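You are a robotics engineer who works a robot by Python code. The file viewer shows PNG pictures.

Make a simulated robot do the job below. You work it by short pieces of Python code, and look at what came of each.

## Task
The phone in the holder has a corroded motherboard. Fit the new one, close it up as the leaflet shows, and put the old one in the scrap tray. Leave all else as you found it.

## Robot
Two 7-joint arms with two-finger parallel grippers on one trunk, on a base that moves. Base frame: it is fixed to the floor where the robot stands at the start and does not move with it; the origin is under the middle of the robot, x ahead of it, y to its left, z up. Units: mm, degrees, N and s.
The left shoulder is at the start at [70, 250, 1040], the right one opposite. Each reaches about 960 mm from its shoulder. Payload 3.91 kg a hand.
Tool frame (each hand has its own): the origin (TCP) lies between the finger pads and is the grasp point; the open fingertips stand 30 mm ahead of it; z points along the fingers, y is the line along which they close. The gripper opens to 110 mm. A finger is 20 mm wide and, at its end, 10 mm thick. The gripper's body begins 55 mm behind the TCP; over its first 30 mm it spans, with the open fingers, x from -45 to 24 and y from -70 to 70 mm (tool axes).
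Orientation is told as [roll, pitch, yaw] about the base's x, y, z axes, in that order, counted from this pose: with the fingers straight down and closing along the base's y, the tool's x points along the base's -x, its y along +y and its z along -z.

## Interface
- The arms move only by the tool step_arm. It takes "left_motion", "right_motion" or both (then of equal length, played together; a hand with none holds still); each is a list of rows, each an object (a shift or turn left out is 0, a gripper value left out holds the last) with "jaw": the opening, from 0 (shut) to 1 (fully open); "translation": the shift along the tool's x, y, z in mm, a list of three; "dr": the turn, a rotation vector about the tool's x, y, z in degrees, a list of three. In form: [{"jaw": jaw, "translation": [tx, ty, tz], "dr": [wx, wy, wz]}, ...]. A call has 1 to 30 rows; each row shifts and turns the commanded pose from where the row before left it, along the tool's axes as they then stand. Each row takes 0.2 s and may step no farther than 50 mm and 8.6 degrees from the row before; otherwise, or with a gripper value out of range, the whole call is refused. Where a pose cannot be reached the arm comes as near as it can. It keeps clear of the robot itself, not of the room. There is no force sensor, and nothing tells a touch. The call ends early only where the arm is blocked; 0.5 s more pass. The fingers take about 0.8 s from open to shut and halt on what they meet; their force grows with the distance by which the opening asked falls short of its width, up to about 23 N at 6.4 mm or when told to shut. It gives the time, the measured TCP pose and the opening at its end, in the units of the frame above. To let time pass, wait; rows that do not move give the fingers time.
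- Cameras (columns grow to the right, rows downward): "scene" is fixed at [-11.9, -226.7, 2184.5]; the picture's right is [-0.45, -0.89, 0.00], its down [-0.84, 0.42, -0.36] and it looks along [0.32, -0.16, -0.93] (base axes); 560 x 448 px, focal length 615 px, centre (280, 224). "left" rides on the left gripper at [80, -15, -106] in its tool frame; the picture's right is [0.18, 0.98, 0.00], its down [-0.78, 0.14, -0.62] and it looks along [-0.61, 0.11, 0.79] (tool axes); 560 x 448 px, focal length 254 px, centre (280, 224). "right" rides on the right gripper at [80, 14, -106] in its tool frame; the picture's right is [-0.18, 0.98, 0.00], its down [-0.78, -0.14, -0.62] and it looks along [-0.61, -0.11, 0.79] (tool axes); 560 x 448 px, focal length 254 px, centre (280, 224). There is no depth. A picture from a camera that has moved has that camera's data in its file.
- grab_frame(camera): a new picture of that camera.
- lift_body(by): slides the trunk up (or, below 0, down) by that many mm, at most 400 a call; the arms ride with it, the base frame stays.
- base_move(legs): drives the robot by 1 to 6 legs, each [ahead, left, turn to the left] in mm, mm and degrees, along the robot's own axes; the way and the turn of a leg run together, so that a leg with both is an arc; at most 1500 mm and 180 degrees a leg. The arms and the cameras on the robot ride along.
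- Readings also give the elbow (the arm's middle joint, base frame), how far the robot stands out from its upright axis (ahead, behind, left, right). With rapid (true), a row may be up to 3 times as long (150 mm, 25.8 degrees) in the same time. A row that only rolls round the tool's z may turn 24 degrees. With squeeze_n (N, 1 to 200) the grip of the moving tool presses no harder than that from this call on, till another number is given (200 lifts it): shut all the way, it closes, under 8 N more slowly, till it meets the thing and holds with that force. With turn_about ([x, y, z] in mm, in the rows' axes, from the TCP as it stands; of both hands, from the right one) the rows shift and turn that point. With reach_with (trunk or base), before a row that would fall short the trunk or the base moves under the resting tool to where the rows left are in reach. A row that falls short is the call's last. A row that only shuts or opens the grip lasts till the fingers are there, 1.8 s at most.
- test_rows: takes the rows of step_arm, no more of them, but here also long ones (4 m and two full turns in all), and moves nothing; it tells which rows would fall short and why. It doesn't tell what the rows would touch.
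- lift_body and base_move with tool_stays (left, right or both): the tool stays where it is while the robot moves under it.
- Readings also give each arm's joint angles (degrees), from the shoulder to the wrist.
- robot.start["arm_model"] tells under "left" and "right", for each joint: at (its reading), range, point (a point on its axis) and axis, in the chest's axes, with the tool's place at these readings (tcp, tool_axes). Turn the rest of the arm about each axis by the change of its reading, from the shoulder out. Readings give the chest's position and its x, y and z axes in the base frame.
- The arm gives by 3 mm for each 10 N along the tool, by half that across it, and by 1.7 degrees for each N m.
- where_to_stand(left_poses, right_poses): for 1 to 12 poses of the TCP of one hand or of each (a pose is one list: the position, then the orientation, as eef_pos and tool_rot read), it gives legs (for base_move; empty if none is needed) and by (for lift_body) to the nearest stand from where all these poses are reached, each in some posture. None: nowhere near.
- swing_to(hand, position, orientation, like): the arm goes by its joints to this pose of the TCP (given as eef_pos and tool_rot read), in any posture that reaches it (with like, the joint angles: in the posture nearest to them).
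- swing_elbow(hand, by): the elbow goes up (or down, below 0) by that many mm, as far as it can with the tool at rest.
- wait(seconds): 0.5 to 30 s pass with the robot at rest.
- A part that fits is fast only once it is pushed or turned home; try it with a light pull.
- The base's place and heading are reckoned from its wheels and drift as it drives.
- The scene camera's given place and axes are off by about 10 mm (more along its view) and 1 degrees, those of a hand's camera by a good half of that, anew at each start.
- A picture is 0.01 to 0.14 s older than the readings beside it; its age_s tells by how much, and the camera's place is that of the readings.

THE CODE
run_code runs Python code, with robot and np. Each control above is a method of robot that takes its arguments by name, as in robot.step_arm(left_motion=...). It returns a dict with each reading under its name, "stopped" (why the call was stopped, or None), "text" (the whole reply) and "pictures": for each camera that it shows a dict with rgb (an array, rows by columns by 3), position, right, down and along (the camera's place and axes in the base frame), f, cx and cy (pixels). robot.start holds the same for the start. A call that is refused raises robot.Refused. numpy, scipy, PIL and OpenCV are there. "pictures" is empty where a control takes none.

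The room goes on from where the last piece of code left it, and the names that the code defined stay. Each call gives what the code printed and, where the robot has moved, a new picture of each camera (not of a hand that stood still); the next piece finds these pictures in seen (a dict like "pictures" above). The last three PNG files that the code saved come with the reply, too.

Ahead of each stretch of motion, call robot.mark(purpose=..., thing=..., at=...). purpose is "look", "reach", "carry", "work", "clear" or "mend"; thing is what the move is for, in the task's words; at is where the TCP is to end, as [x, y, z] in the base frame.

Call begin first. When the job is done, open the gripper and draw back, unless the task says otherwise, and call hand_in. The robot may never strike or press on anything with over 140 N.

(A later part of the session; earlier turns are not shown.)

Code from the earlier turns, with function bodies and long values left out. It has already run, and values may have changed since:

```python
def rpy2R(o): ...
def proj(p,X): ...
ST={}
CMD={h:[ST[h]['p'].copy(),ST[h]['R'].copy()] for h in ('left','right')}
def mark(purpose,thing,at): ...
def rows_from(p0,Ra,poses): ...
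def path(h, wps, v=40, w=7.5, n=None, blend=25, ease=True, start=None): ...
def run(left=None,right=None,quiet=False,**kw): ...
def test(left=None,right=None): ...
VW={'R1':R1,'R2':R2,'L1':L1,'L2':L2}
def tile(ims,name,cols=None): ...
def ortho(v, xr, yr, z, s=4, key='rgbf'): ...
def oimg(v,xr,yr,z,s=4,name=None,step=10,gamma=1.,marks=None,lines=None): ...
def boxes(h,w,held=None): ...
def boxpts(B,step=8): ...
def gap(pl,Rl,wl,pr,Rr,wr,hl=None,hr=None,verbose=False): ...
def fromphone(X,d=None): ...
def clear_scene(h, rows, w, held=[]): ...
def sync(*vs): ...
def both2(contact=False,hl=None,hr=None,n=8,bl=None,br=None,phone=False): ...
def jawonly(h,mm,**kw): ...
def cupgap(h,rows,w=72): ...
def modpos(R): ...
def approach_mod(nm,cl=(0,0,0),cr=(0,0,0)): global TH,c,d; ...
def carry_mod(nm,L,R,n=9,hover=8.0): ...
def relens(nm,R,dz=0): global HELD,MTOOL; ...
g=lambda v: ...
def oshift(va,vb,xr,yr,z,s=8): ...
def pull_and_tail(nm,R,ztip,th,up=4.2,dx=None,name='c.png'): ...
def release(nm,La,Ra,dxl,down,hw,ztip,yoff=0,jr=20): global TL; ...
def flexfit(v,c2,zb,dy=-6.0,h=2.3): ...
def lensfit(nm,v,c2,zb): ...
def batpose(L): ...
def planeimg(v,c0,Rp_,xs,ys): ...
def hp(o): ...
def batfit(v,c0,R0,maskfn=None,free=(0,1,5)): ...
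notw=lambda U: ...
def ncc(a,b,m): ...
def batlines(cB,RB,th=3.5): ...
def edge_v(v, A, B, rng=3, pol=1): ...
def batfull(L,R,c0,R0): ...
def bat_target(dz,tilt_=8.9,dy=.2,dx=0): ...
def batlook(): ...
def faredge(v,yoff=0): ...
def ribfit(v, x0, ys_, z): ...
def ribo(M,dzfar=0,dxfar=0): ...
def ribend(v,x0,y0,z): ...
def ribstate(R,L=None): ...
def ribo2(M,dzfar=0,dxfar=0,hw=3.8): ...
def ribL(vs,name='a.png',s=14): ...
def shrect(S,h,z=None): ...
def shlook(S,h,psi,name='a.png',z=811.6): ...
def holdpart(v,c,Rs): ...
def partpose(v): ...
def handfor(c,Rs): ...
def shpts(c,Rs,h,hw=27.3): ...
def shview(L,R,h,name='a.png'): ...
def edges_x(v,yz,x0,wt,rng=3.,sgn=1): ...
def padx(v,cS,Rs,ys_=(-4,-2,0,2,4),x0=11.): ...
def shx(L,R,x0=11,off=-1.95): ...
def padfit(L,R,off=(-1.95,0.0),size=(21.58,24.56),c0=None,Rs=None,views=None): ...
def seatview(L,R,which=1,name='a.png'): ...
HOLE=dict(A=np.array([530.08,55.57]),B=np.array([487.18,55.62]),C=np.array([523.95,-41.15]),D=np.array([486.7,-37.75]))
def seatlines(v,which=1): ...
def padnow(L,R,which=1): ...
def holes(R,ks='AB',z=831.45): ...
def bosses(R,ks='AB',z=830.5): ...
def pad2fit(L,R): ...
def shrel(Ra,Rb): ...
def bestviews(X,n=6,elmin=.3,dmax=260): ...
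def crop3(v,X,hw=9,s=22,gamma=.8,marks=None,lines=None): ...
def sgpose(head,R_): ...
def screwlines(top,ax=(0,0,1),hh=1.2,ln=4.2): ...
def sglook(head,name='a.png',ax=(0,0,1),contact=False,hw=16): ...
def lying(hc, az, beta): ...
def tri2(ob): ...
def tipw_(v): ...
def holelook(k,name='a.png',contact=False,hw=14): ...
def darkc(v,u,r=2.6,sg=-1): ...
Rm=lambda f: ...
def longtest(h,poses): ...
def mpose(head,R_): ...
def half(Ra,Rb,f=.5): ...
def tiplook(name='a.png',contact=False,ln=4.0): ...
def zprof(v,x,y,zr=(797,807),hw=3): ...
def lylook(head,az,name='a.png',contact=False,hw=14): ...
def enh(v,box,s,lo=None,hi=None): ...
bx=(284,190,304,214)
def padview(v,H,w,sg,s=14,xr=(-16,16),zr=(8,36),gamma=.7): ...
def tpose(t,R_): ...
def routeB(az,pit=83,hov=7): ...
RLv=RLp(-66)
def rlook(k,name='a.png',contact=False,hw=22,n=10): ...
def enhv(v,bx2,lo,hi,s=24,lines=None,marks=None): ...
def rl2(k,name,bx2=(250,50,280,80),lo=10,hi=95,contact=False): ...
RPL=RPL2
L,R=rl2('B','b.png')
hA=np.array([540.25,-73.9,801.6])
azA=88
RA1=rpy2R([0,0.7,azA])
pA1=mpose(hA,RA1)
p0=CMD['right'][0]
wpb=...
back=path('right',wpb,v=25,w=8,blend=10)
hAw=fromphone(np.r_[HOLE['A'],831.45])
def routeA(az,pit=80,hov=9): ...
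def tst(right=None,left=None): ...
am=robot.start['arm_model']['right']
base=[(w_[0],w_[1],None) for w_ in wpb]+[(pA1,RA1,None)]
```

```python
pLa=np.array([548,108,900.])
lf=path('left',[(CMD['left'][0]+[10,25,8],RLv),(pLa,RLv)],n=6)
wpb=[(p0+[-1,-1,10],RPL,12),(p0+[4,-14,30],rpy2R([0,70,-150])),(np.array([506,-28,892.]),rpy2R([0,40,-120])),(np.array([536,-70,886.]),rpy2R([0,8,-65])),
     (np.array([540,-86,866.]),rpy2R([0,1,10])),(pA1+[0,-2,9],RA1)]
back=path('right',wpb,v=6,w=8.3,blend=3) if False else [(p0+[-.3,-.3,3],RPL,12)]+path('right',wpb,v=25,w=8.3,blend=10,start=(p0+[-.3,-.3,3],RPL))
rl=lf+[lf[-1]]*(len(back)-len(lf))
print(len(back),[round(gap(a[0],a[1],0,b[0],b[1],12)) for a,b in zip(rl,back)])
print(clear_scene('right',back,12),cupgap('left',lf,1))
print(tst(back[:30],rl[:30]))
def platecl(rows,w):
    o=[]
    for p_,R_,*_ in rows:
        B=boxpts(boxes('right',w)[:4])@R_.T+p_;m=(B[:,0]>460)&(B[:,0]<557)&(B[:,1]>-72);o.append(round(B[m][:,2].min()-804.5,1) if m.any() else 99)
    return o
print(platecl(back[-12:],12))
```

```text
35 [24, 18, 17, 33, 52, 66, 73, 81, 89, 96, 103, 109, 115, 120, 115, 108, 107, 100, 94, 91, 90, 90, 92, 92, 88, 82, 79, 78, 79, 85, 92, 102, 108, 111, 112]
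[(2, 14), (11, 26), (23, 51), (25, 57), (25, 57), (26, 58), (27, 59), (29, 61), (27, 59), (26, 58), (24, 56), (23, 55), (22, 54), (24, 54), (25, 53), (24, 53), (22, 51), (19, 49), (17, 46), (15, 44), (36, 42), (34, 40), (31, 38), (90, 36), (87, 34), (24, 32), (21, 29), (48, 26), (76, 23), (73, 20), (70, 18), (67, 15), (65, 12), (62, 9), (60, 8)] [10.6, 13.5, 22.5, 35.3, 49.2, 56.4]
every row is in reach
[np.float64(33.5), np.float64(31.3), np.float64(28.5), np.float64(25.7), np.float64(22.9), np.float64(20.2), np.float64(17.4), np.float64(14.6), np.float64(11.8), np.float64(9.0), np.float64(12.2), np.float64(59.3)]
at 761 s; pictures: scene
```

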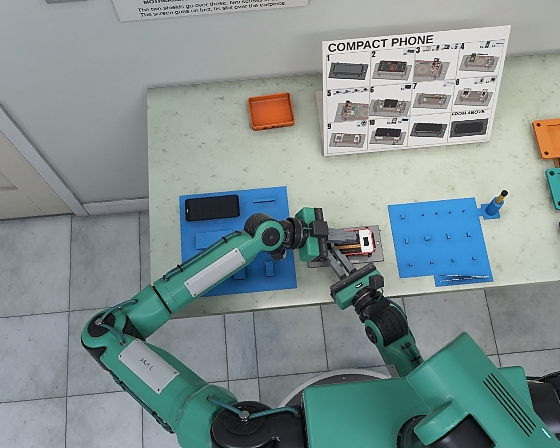

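```python
back[0]=(back[0][0],back[0][1],None)
mark('clear','screw B',back[4][0])
run(left=lf[:4]+[lf[-1]],right=back[:5],quiet=True)
mark('reach','screw A',pA1)
run(right=back[5:])
L,R=lylook(hA,azA,'a.png')
```

```text
right p [538.39 -83.05 839.8 ] rpy [-0.1  1.  87.8] w 8.5 err [-1.6   0.1   0.41] [-0.3  -0.09 -0.2 ] q [ 65.  29. -82. 102.  68. -90. -16.] e [ 398. -423. 1039.]
chest [   6.05    4.59 1188.3 ] t 768.6
L [548.   107.36 898.75] [  0.17 -65.81 -89.95] 7 R [538.57 -83.38 839.32] [-0.01  1.   87.51] 15 PD [0.29 0.   0.18] ['roxN', 'roxF']
lag [-1.42 -0.23 -0.07] w 8.5 head in tool [-10.2   -1.26  37.55] corners [538.99 -73.91 809.15] 809.5
at 769 s; pictures: scene, right, left, a.png
```

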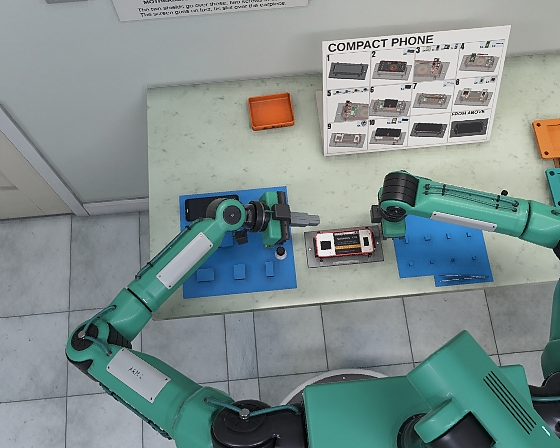

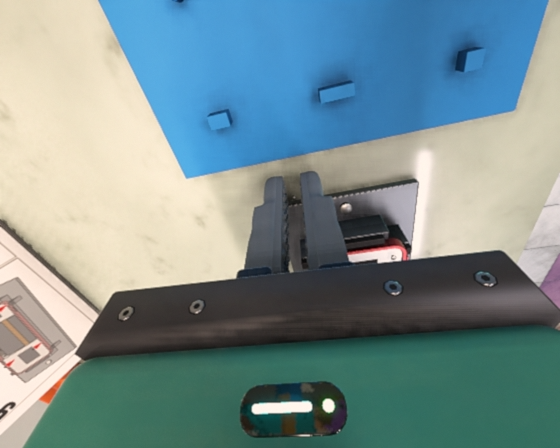

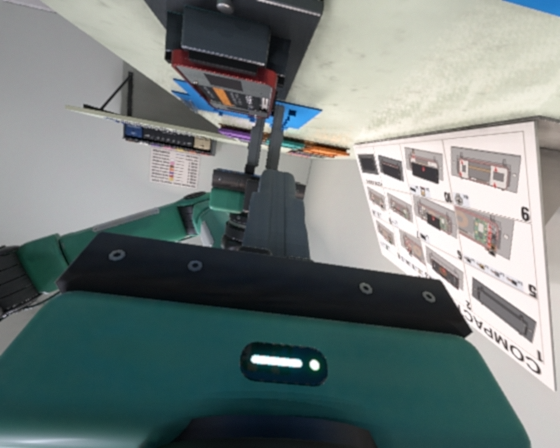

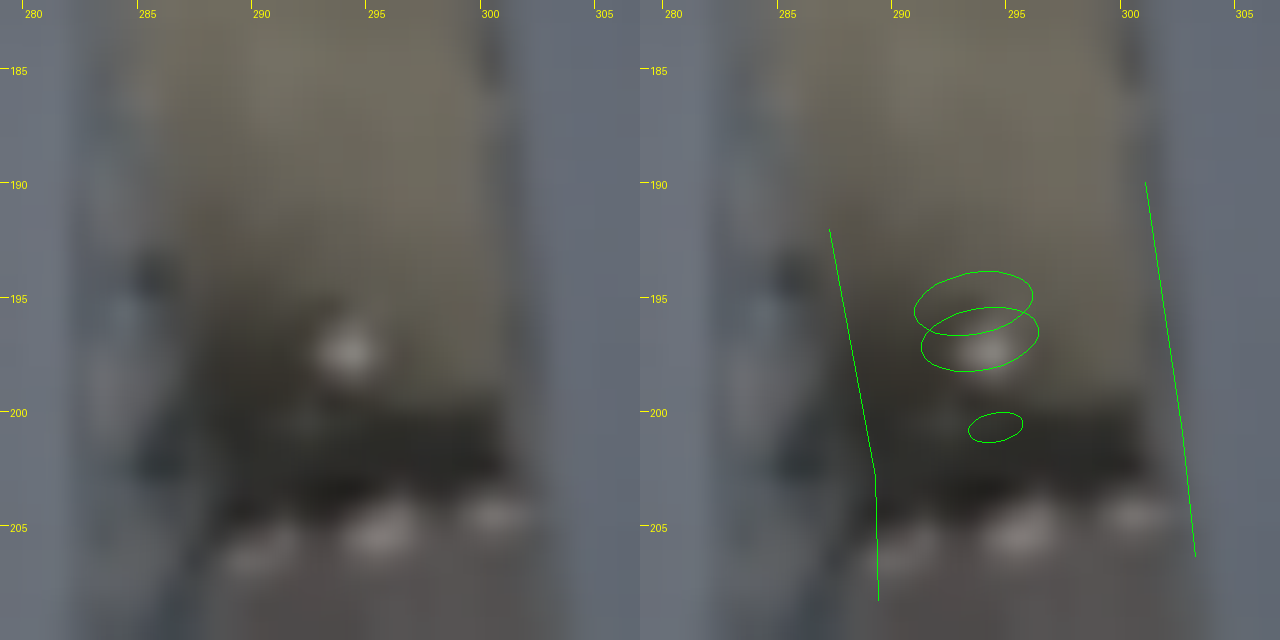

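```python
ks=[k for k,v in VW.items() if v['cam']=='right'][-32:]
sel=[]
for k in ks:
    v=VW[k];u=proj(v,hA);print(k,v['position'].round(0),u.round(0),round(v['w'],1),end=' | ')
```

```text
R397 [521. -13. 937.] [337. 158.] 10.3 | R398 [521. -13. 936.] [338. 158.] 10.3 | R399 [521. -13. 936.] [337. 159.] 2.6 | R400 [521. -12. 936.] [338. 160.] 9.5 | R401 [521. -14. 936.] [338. 157.] 9.5 | R402 [521. -14. 936.] [337. 155.] 2.0 | R403 [522.  -9. 938.] [336. 163.] 2.0 | R404 [522. -14. 935.] [337. 158.] 8.6 | R405 [521. -14. 942.] [336. 155.] 26.7 | R406 [522. -15. 935.] [336. 157.] 10.3 | R407 [522. -15. 935.] [336. 157.] 3.7 | R408 [523. -10. 938.] [334. 164.] 3.7 | R409 [589.   4. 936.] [229. 203.] 3.7 | R410 [589.   4. 936.] [229. 203.] 3.7 | R411 [589.   4. 940.] [231. 199.] 30.1 | R412 [497. -65. 939.] [288. 133.] 12.3 | R413 [498. -61. 935.] [285. 135.] 8.1 | R414 [498. -61. 935.] [285. 136.] 2.5 | R415 [498. -61. 937.] [285. 135.] 2.2 | R416 [498. -61. 941.] [285. 132.] 2.2 | R417 [498. -61. 935.] [285. 136.] 8.7 | R418 [498. -61. 935.] [285. 136.] 8.7 | R419 [499. -61. 935.] [285. 134.] 2.1 | R420 [500. -61. 941.] [285. 129.] 1.9 | R421 [500. -61. 941.] [284. 129.] 1.9 | R422 [384.  -7. 946.] [524. 234.] 1.9 | R423 [384.  -6. 940.] [531. 228.] 1.9 | R424 [384.  -7. 937.] [531. 226.] 1.9 | R425 [389.  -3. 944.] [530. 212.] 2.3 | R426 [389.  -3. 944.] [529. 212.] 2.6 | R427 [389.  -3. 944.] [529. 212.] 8.5 | R428 [ 528. -159.  945.] [294. 196.] 8.5 |
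at 769 s; pictures: none, as the robot has not moved
```

```python
ims=[]
for k in ('R397','R405','R411','R412','R416','R421','R428'):
    v=VW[k];o=ortho(v,(532,548),(-82,-66),801.6,26);lo,hi=np.percentile(o,1),np.percentile(o,99.5)
    ims.append(oimg(np.clip((o-lo)/(hi-lo)*255,0,255),(532,548),(-82,-66),801.6,26,step=2,lines=[l for l in lying(hA,azA,0)] if k=='R428' else None))
tile(ims,'b.png',cols=4)
```

```text
at 769 s; pictures: b.png
```

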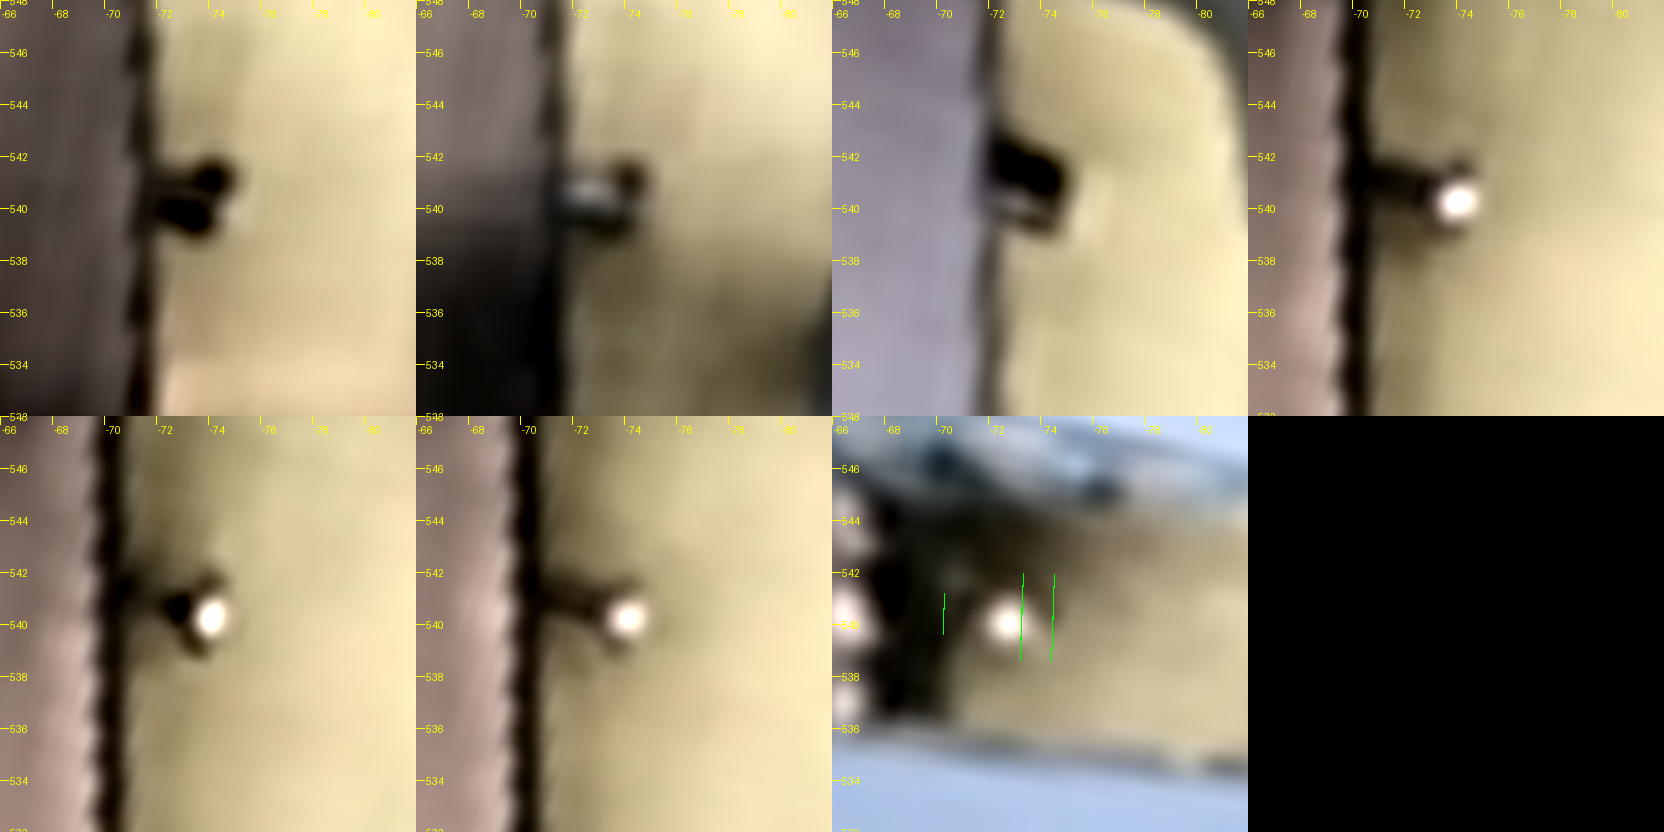

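```python
hA=np.array([540.2,-73.8,801.6]);azA=74;RA1=rpy2R([0,0.7,82]);SGm=np.array([-8.2,0,28.7])
lag=R['H'][0]-CMD['right'][0]
pA1=mpose(hA,RA1);pA1[2]+=799.2-(pA1+RA1@[-10,0,30])[2]
print([ (pA1+RA1@[-10,s_*14.2,30]).round(2) for s_ in (1,-1)])
p_=pA1+[-lag[0]*.7,-1.2,1.8]
run(right=path('right',[(p_+[0,-.6,3],RA1),(p_,RA1)],n=4))
L,R=lylook(hA,azA,'a.png')
```

```text
[array([526.39, -70.06, 799.2 ]), array([554.51, -74.01, 799.2 ])]
right p [539.64 -82.67 831.1 ] rpy [-0.2  0.9 82. ] w 8.5 err [-0.46  0.1  -0.02] [-0.23 -0.17  0.  ] q [ 64.  29. -82. 101.  66. -90. -11.] e [ 396. -422. 1036.]
chest [   5.96    4.55 1188.3 ] t 769.9
L [547.98 107.43 898.73] [  0.18 -65.87 -89.99] 6 R [538.73 -83.01 830.7 ] [-0.21  0.86 81.83] 15 PD [ 0.24 -0.    0.19] ['roxN', 'roxF']
lag [-1.38 -0.23 -0.42] w 8.5 head in tool [-9.76 -0.04 28.95] corners [540.19 -73.57 800.55] 800.85
at 770 s; pictures: scene, right, a.png
```

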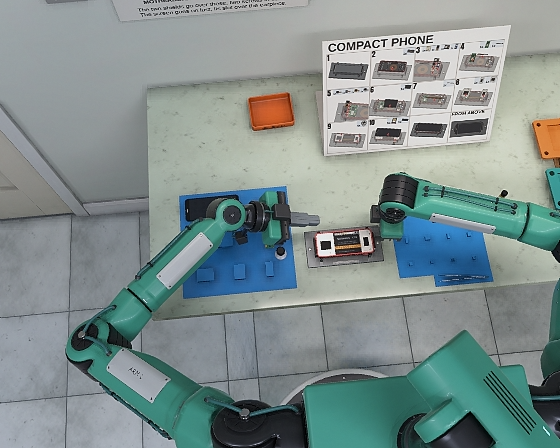

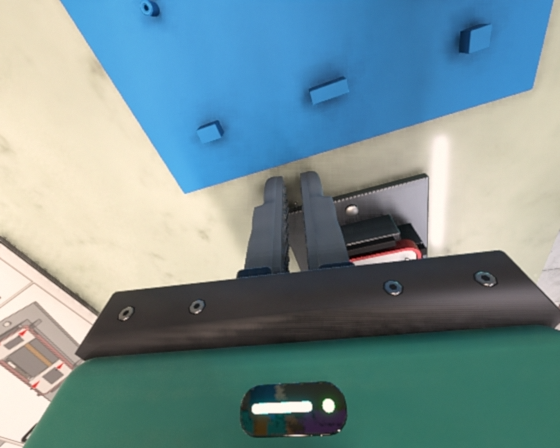

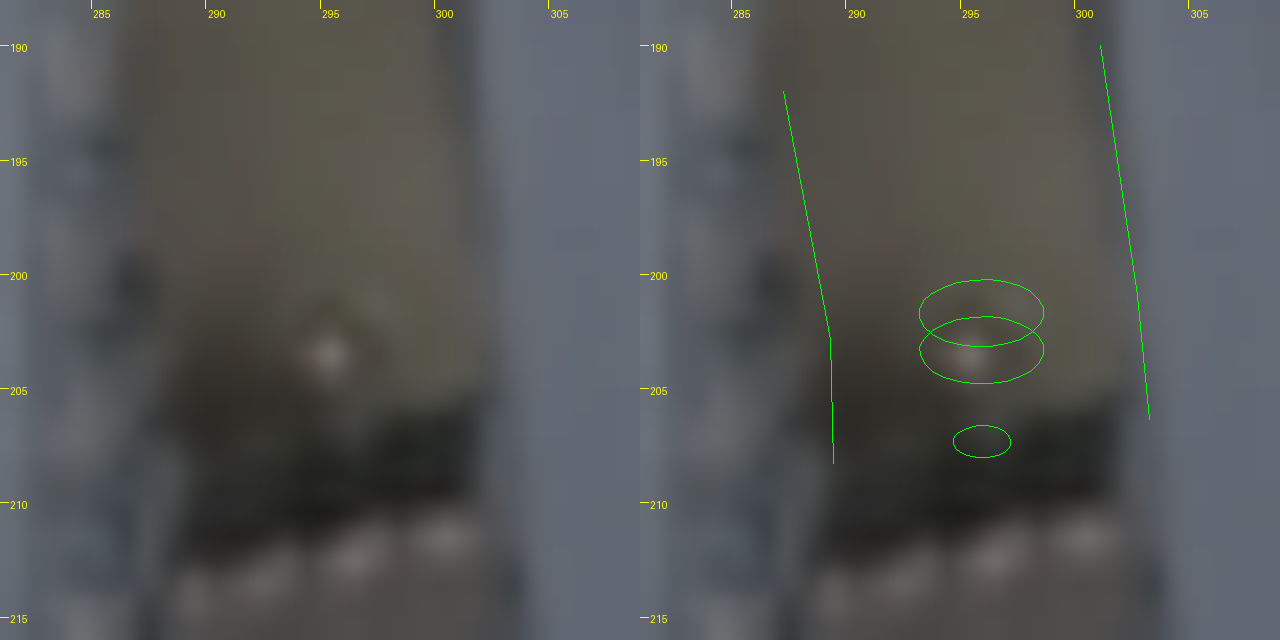

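```python
p_=CMD['right'][0].copy()
run(right=[(p_+[.1,.8,-.1],RA1,5.4),(p_+[.22,1.6,-.3],RA1,5.4),(p_+[.22,1.6,-1.0],RA1,5.4),(p_+[.22,1.6,-1.6],RA1,5.4)])
L,R=lylook(hA,azA,'b.png')
```

```text
right p [539.07 -81.18 829.2 ] rpy [-0.1  1.  82. ] w 5.7 err [-1.26 -0.01 -0.32] [-0.31 -0.06  0.  ] q [ 64.  29. -82. 101.  66. -90. -11.] e [ 398. -423. 1034.]
chest [   6.02    4.68 1188.3 ] t 770.9
L [547.98 107.31 898.82] [  0.14 -65.8  -89.92] 6 R [539.21 -80.92 830.  ] [-0.08  0.94 81.95] 15 PD [ 0.23 -0.    0.18] ['roxN']
lag [-1.11  0.26  0.48] w 5.7 head in tool [-7.65  0.05 28.27] corners [540.58 -71.51 799.84] 800.16
at 771 s; pictures: scene, right, b.png
```

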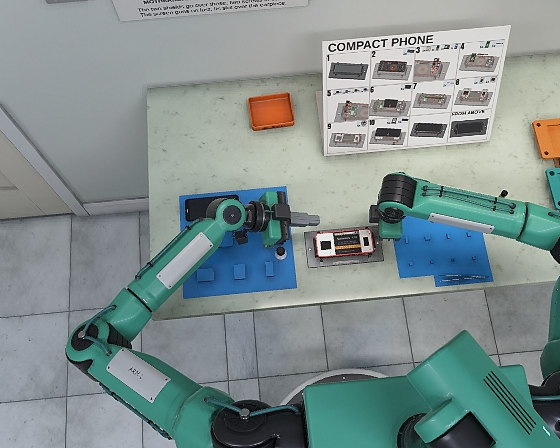

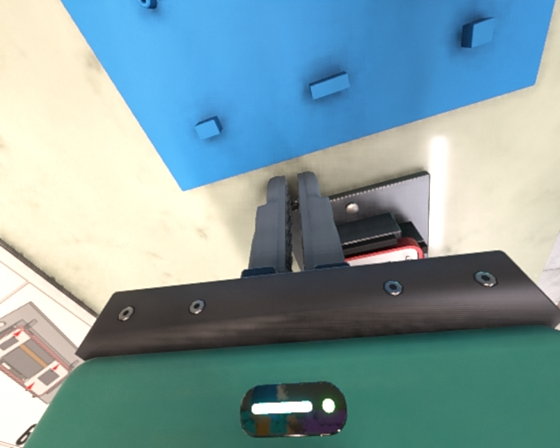

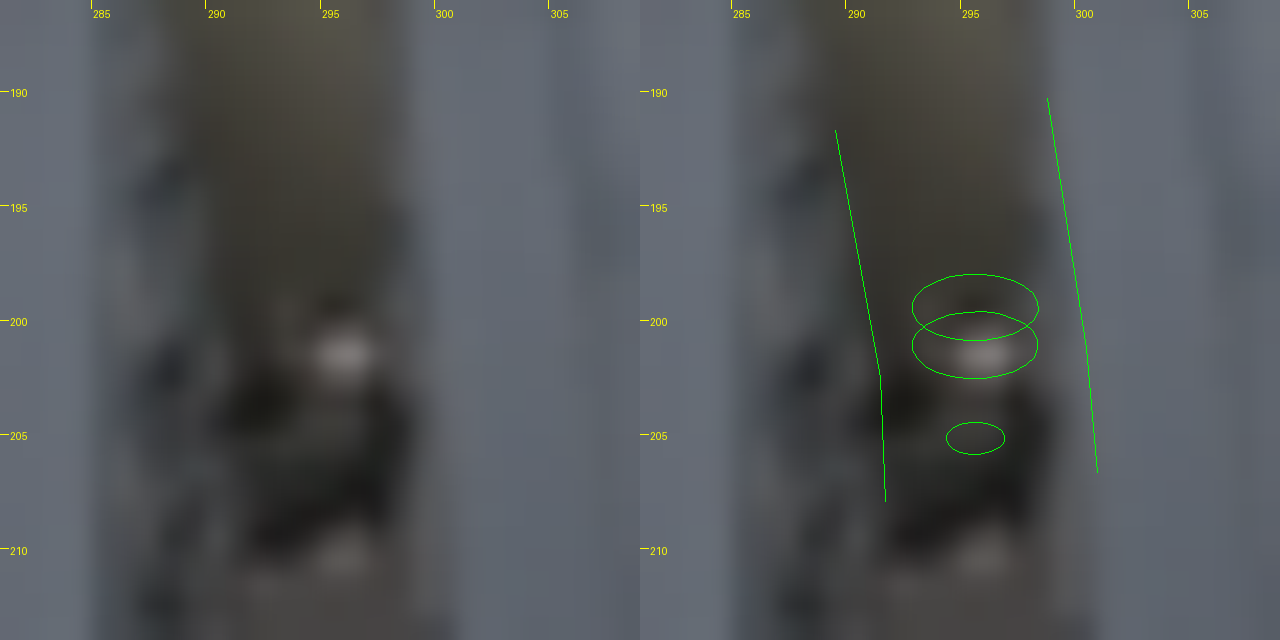

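```python
run(right=[(CMD['right'][0]+[-.05,-.45,-.3],RA1,5.4)],quiet=True)
jawonly('right',1.4)
L,R=lylook(hA,azA,'a.png');Rprev=R
```

```text
right jaw 1.4 w 1.7 dt 0.6
L [547.92 107.46 898.79] [  0.12 -65.81 -89.91] 6 R [538.72 -81.39 829.84] [-0.04  0.85 81.98] 15 PD [ 0.21 -0.    0.21] ['roxN']
lag [-1.55  0.23  0.62] w 1.7 head in tool [-8.14 -0.39 28.13] corners [540.07 -71.94 799.7 ] 799.99
at 772 s; pictures: scene, right, a.png
```

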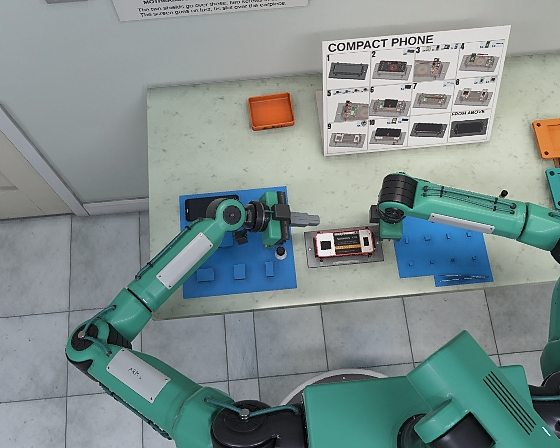

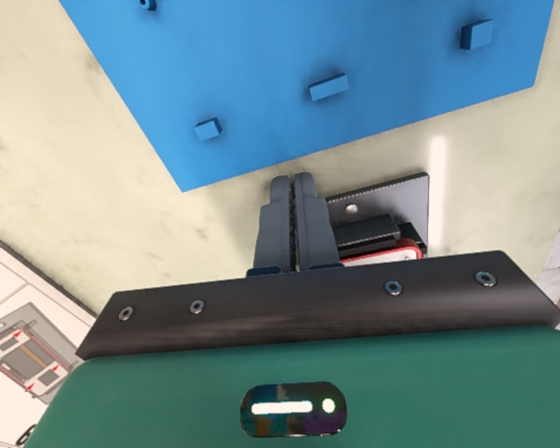

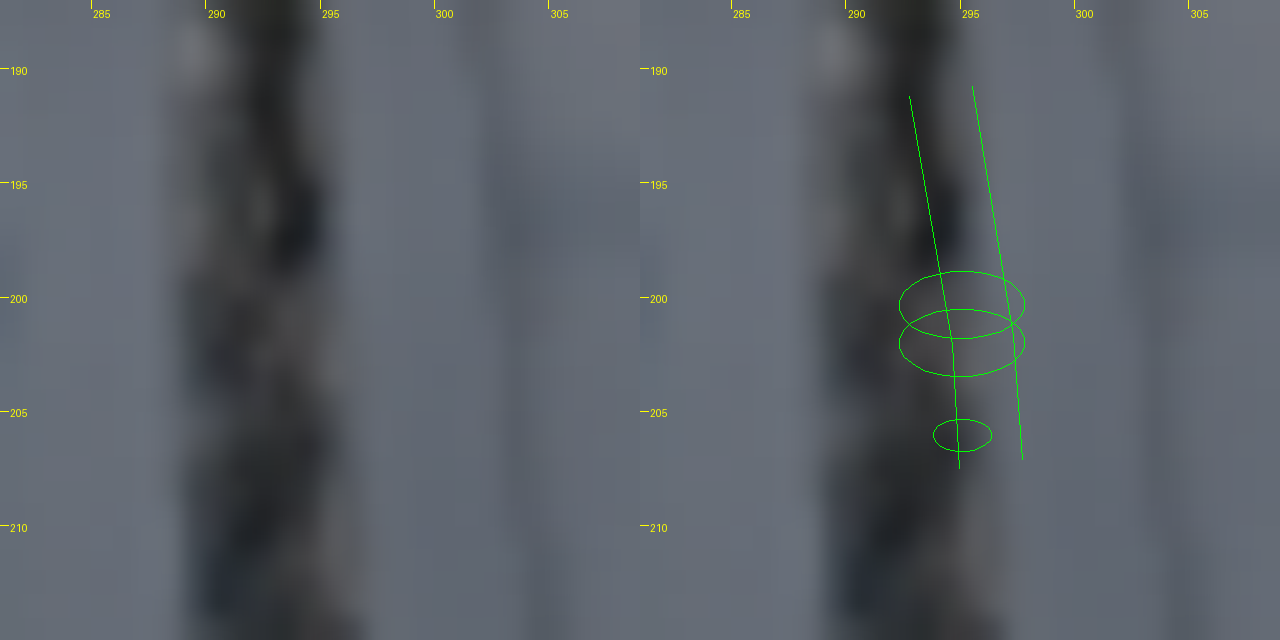

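```python
mark('carry','screw A',CMD['right'][0]+[0,-1,7])
run(right=path('right',[(CMD['right'][0]+[0,-.3,2.5],RA1),(CMD['right'][0]+[0,-2,6],RA1)],n=5))
L,R=both2(n=20);print(R['H'][0]+R['H'][1]@[-10,0,30],ST['right']['w'],proj(R,hA))
tile([enh(Rprev,bx,20),enh(R,bx,20)],'b.png')
```

```text
right p [538.8  -83.54 834.3 ] rpy [ 0.   0.9 82. ] w 1.7 err [-1.48  0.09 -0.92] [-0.2   0.03  0.  ] q [ 64.  29. -82. 102.  67. -91. -11.] e [ 395. -425. 1036.]
chest [   6.15    4.62 1188.3 ] t 773.2
L [548.09 107.4  898.76] [  0.12 -65.81 -89.9 ] 6 R [539.1  -83.13 834.76] [-0.02  0.92 81.98] 15 PD [ 0.21 -0.    0.21] ['roxN']
[540.44 -73.7  804.6 ] 1.7 [296.18 199.15]
at 773 s; pictures: scene, right, b.png
```

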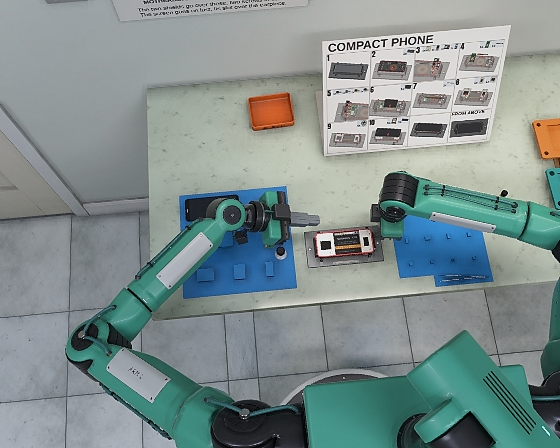

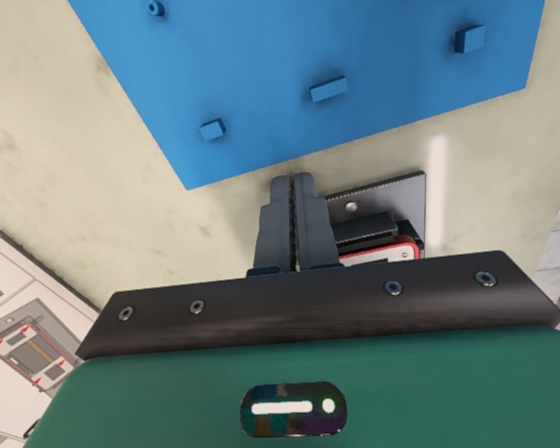

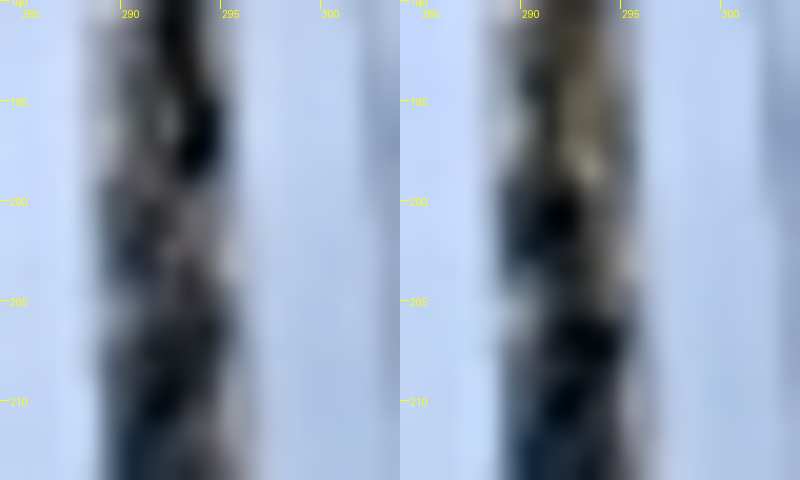

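```python
sync(R)
run(right=path('right',[(CMD['right'][0]+[-1,0,20],rpy2R([0,2,86])),(CMD['right'][0]+[-3,6,50],rpy2R([0,5,104]))],v=15,w=7,blend=8))
L,R=both2(n=20);print(ST['right']['w'],proj(R,hA))
t=R['H'][0]+R['H'][1]@[-8,0,28.4]
tile([crop3(R,hA,20,14,marks=[hA+[4,0,0]]),enh(R,bx,22),crop3(L,t,14,20,marks=[t+[0,0,-4]])],'a.png')
```

```text
right p [534.99 -77.29 885.7 ] rpy [  0.    5.2 104.1] w 1.7 err [-1.11 -0.16  0.94] [-0.19 -0.05  0.1 ] q [ 71.  28. -84. 104.  70. -96. -29.] e [ 417. -415. 1075.]
chest [   6.08    4.81 1188.2 ] t 774.5
L [548.02 107.43 898.73] [  0.14 -65.81 -89.92] 6 R [535.32 -77.78 885.31] [ -0.01   5.15 104.  ] 16 PD [ 0.19 -0.    0.22] ['roxN']
1.7 [286.6  166.38]
at 775 s; pictures: scene, right, a.png
```

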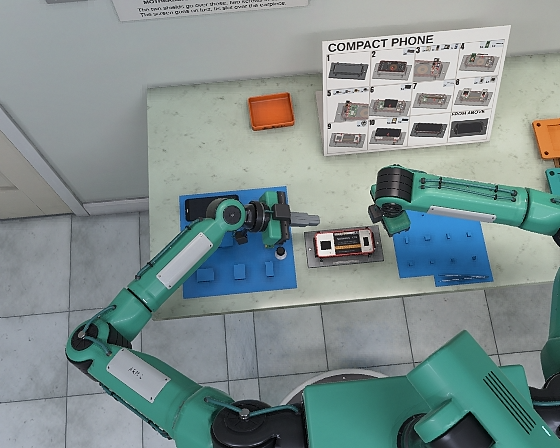

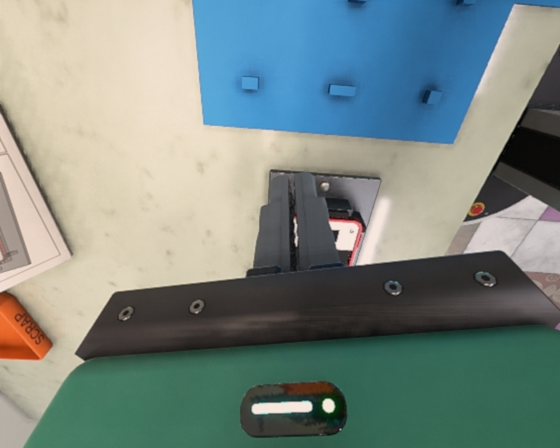

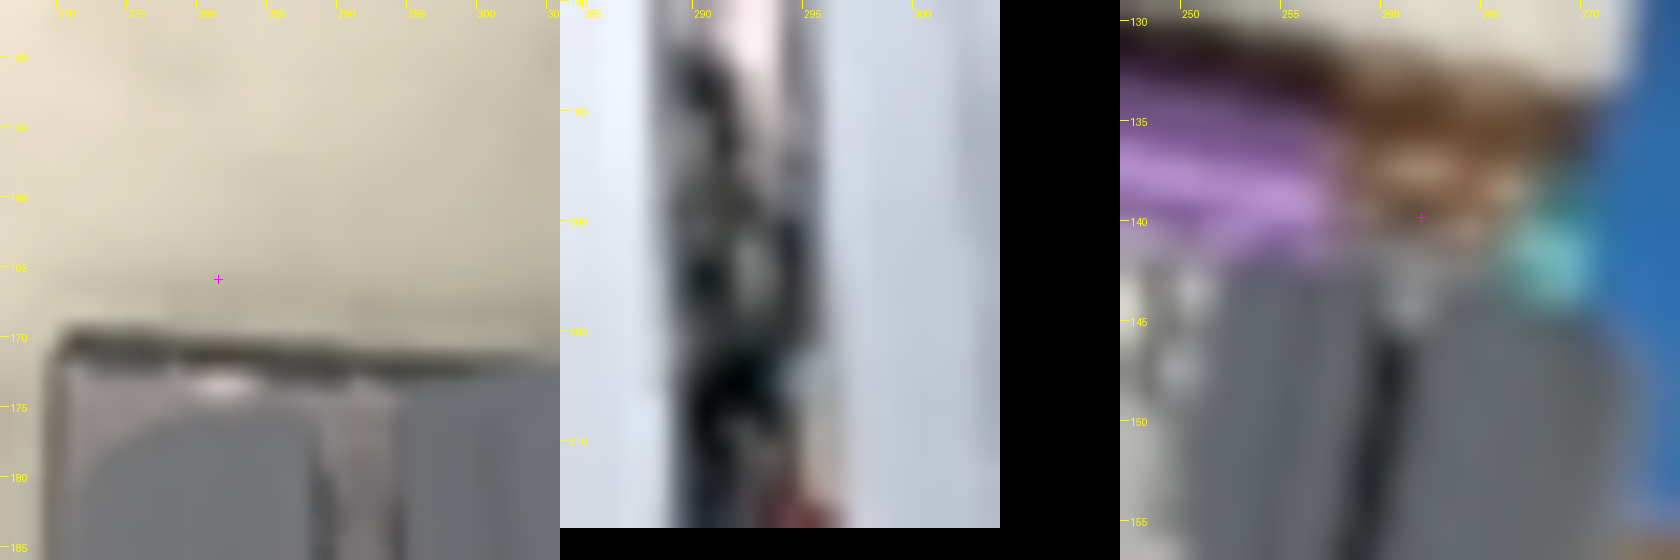

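```python
sync(R)
RTIP=np.array([-10.7,0,29.0]);RAX=np.array([np.cos(np.radians(3)),0,-np.sin(np.radians(3))])
hAw=fromphone(np.r_[HOLE['A'],831.45])
RPL=rpy2R([0,81,190]);pP=tpose(hAw+[0,0,9],RPL)
wp=[(np.array([532,-45,897.]),rpy2R([0,18,148])),(np.array([514,5,893.]),rpy2R([0,48,182])),(pP+[-2,-8,20],rpy2R([0,73,190])),(pP,RPL)]
rowsR=path('right',wp,v=22,w=7.5,blend=10)
RLv=rpy2R([0,-66,-108]);camL=hAw+[106*np.cos(np.radians(71)),106*np.sin(np.radians(71)),32];pLv=camL-RLv@[80,-15,-106]
lf=path('left',[(pLv+[12,30,3],half(CMD['left'][1],RLv,.7)),(pLv,RLv)],n=7)
n=len(rowsR)+2
rowsL=[(CMD['left'][0],CMD['left'][1],None)]*(n-7)+lf;rowsR2=rowsR+[rowsR[-1]]*2
print(n,pLv,[round(gap(a[0],a[1],0,b[0],b[1],2)) for a,b in zip(rowsL,rowsR2)],cupgap('left',lf,1))
print(clear_scene('right',rowsR,2));print(clear_scene('left',lf,0))
print(tst(rowsR2,rowsL))
for r_ in rowsR[-6:]+[(tpose(hAw,RPL),RPL)]:
    B=boxpts(boxes('right',2)[4:7])@r_[1].T+r_[0];m=B[:,2]<838
    print(B[m][:,0].max().round(1) if m.any() else None,B[:,2].min().round(1),end=' | ')
```

```text
20 [538.93  28.2  893.42] [96, 83, 71, 63, 56, 52, 51, 53, 55, 56, 57, 58, 49, 36, 22, 4, 7, 18, 19, 18] [52.1, 44.7, 39.1, 35.5, 32.8, 32.4, 33.6]
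[(99, 54), (48, 55), (25, 57), (27, 59), (29, 61), (30, 62), (32, 64), (31, 63), (31, 63), (30, 62), (31, 63), (31, 63), (31, 63), (29, 61), (26, 58), (24, 52), (15, 31), (7, 18)]
[(45, 42), (44, 41), (43, 41), (42, 40), (41, 38), (39, 37), (39, 36)]
every row is in reach
None 893.9 | None 880.2 | None 866.7 | None 853.7 | 452.6 832.9 | 458.0 819.5 | 459.2 810.5 |
at 775 s; pictures: scene
```

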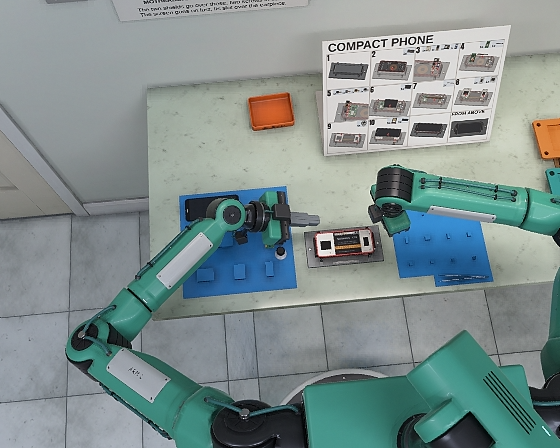

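```python
n=len(rowsR)+5
rowsL=[(CMD['left'][0],CMD['left'][1],None)]*(n-7)+lf;rowsR2=rowsR+[rowsR[-1]]*5
g_=[round(gap(a[0],a[1],0,b[0],b[1],2)) for a,b in zip(rowsL,rowsR2)];print(g_)
assert min(g_)>14
mark('carry','screw A',pP)
run(left=rowsL,right=rowsR2)
L,R=rlook('A','a.png',hw=26)
```

```text
[96, 83, 71, 63, 56, 52, 51, 53, 55, 56, 57, 58, 49, 42, 36, 29, 19, 17, 16, 14, 18, 19, 18]
Traceback (most recent call last):
  File "code536", line 4, in <module>
    assert min(g_)>14
           ^^^^^^^^^^
AssertionError
at 775 s; pictures: none, as the robot has not moved
```

```python
mark('carry','screw A',pP)
run(left=rowsL,right=rowsR2)
L,R=rlook('A','a.png',hw=26)
```

```text
left p [538.1   29.38 893.6 ] rpy [  -0.1  -66.1 -108. ] w 0.0 err [-0.83  1.18  0.18] [-0.08  0.07 -0.09] q [ 51.  35. -66.  92. 121. -61. -76.] e [340. 466. 982.]
right p [503.74  52.03 856.6 ] rpy [   1.   81. -169.] w 1.7 err [0.17 1.07 1.05] [-0.15 -0.03  0.01] q [  74.    6. -128.  111.  -15. -102.  -58.] e [ 451. -270. 1070.]
chest [   6.57    3.82 1190.7 ] t 779.5
L [539.31  28.03 892.38] [  -0.08  -65.92 -107.92] 7 R [503.97  51.3  855.49] [   1.16   80.98 -168.94] 13 PD [0.06 0.11 0.13] ['rixF', 'riyL', 'roxF', 'royR']
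w 1.7 lag [ 0.4   0.34 -0.07] tip-hole [0.48 0.17 8.92] corner z 840.91
at 780 s; pictures: scene, right, left, a.png
```

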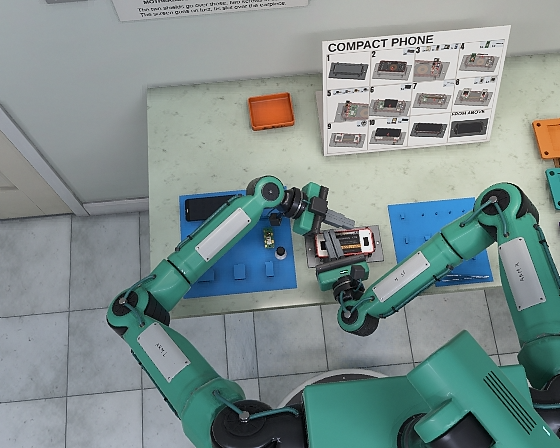

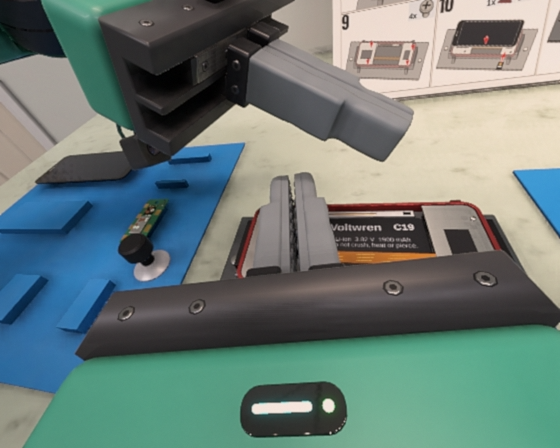

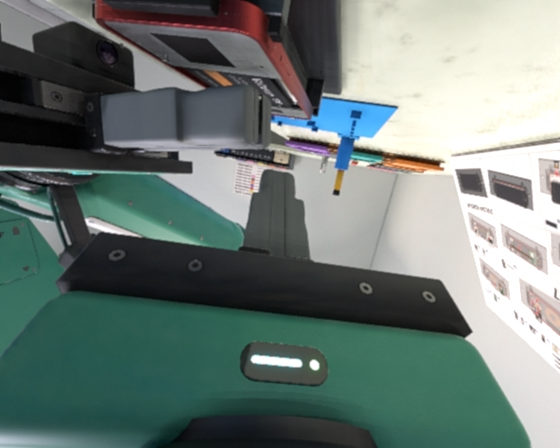

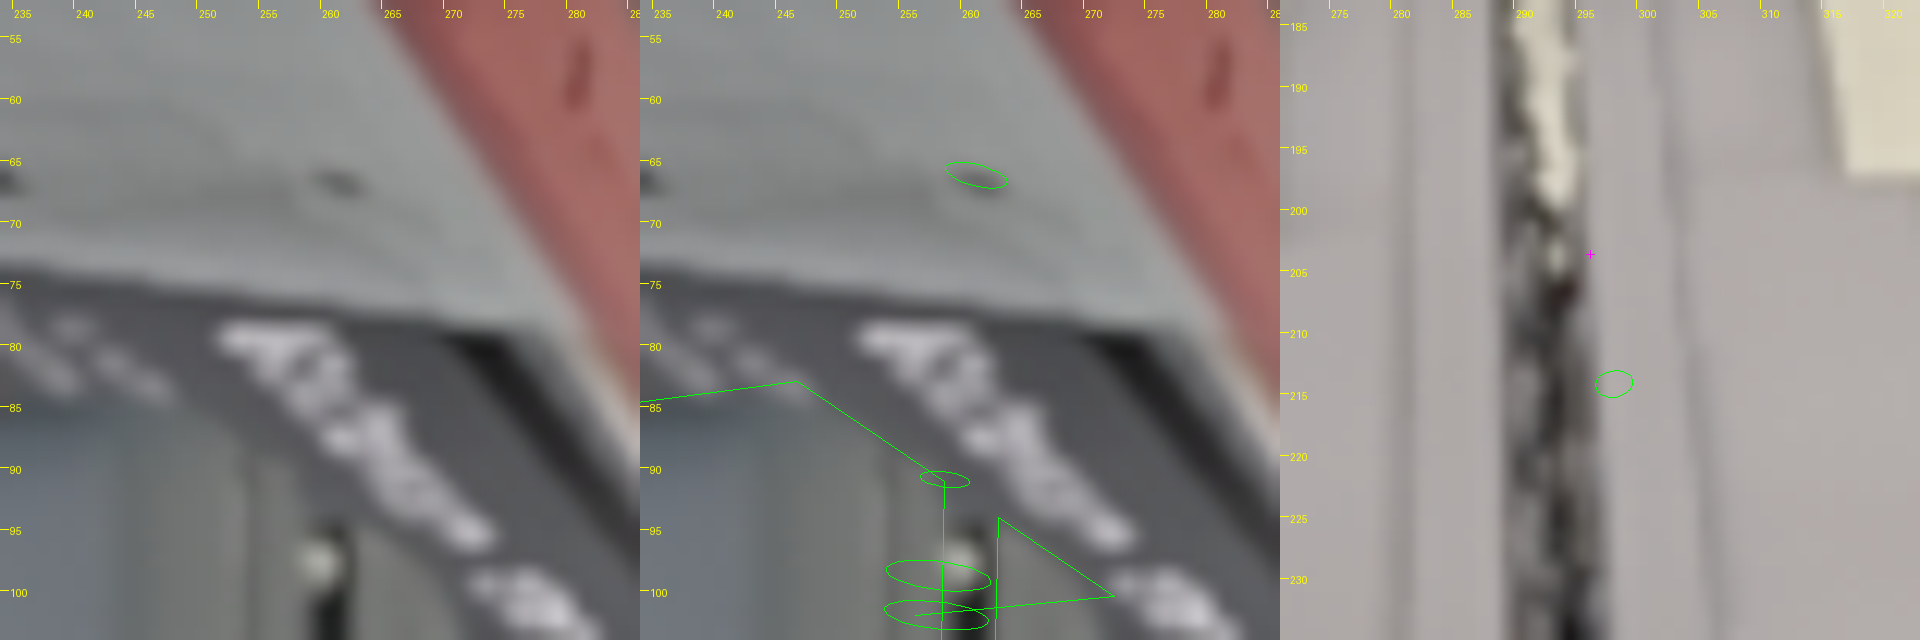

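```python
sync(L)
RTIP=np.array([-11.6,0,29.0])
run(right=path('right',[(CMD['right'][0]+[-0.3,-0.15,-5.5],RPL)],n=4))
L,R=rl2('A','b.png')
```

```text
right p [503.53  51.2  850.9 ] rpy [   0.9   80.9 -169.2] w 1.7 err [0.25 0.38 0.85] [-0.16  0.07 -0.09] q [  69.    9. -122.  110.  -20. -100.  -64.] e [ 439. -295. 1038.]
chest [   6.18    5.38 1189.1 ] t 780.7
L [539.21  28.1  891.99] [  -0.17  -65.99 -107.87] 6 R [504.1   50.59 850.49] [   0.99   80.95 -169.13] 15 PD [ 0.12 -0.02  0.21] ['riyL', 'roxF', 'royR', 'royL']
w 1.7 lag [ 0.83 -0.23  0.44] tip-hole [ 0.46 -0.48  3.03] in tool [ 3.05  0.56 -0.11] corner z 835.9
at 781 s; pictures: scene, right, b.png
```

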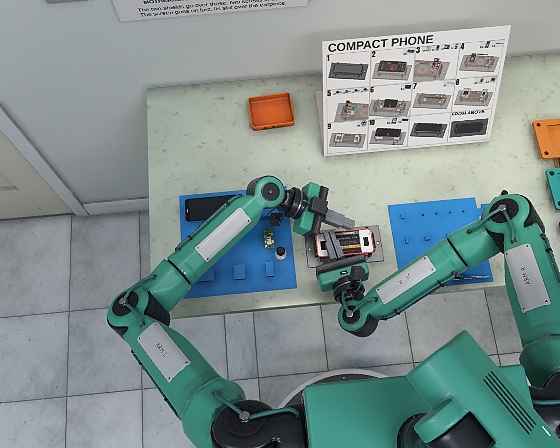

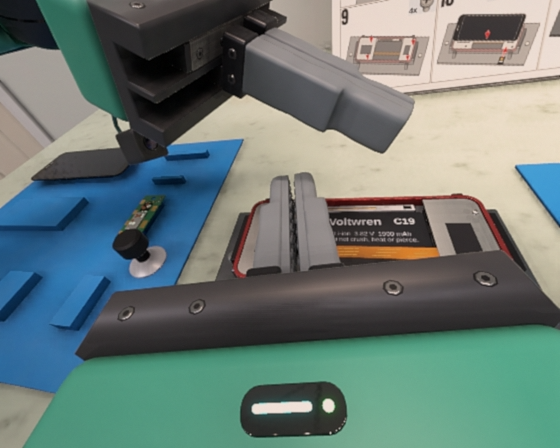

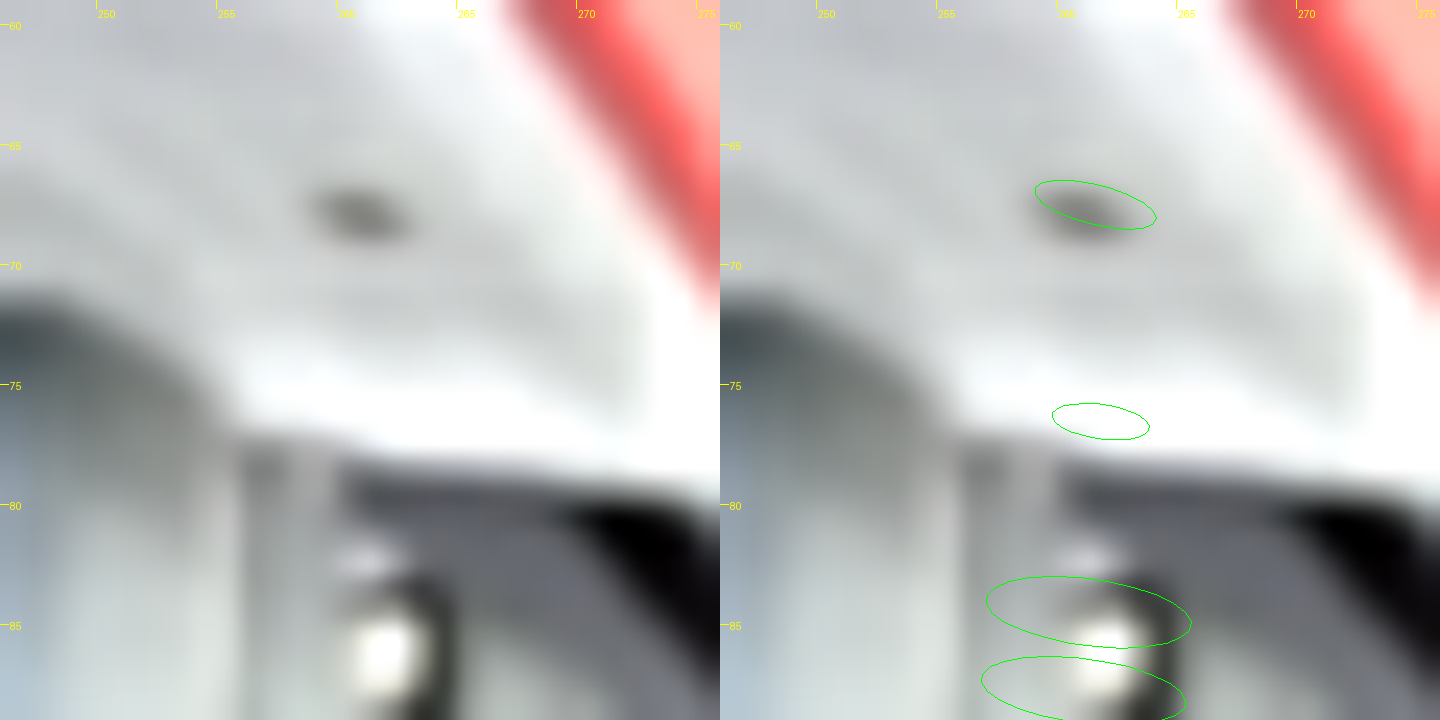

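```python
run(right=path('right',[(CMD['right'][0]+[0.2,0.1,-2.0],RPL)],n=3))
RTIP=np.array([-11.4,-0.3,28.0]);RAX=np.array([np.cos(np.radians(5)),0.08,np.sin(np.radians(5))])
L,R=rl2('A','a.png')
```

```text
right p [505.54  51.55 847.9 ] rpy [   1.1   81.  -169. ] w 1.7 err [ 2.06  0.63 -0.15] [-0.17 -0.03 -0.09] q [  69.    9. -123.  110.  -21. -100.  -64.] e [ 441. -296. 1036.]
chest [   6.12    5.25 1189.1 ] t 781.6
L [539.61  27.47 891.72] [  -0.18  -66.04 -107.91] 7 R [504.64  50.84 848.14] [   1.08   80.95 -169.03] 13 PD [ 0.07 -0.01  0.21] ['rixF', 'riyL', 'roxF', 'royR', 'royL']
w 1.7 lag [ 1.17 -0.08  0.09] tip-hole [ 0.05 -0.11  1.03] in tool [ 1.02  0.12 -0.13] corner z 833.55
at 782 s; pictures: scene, a.png
```

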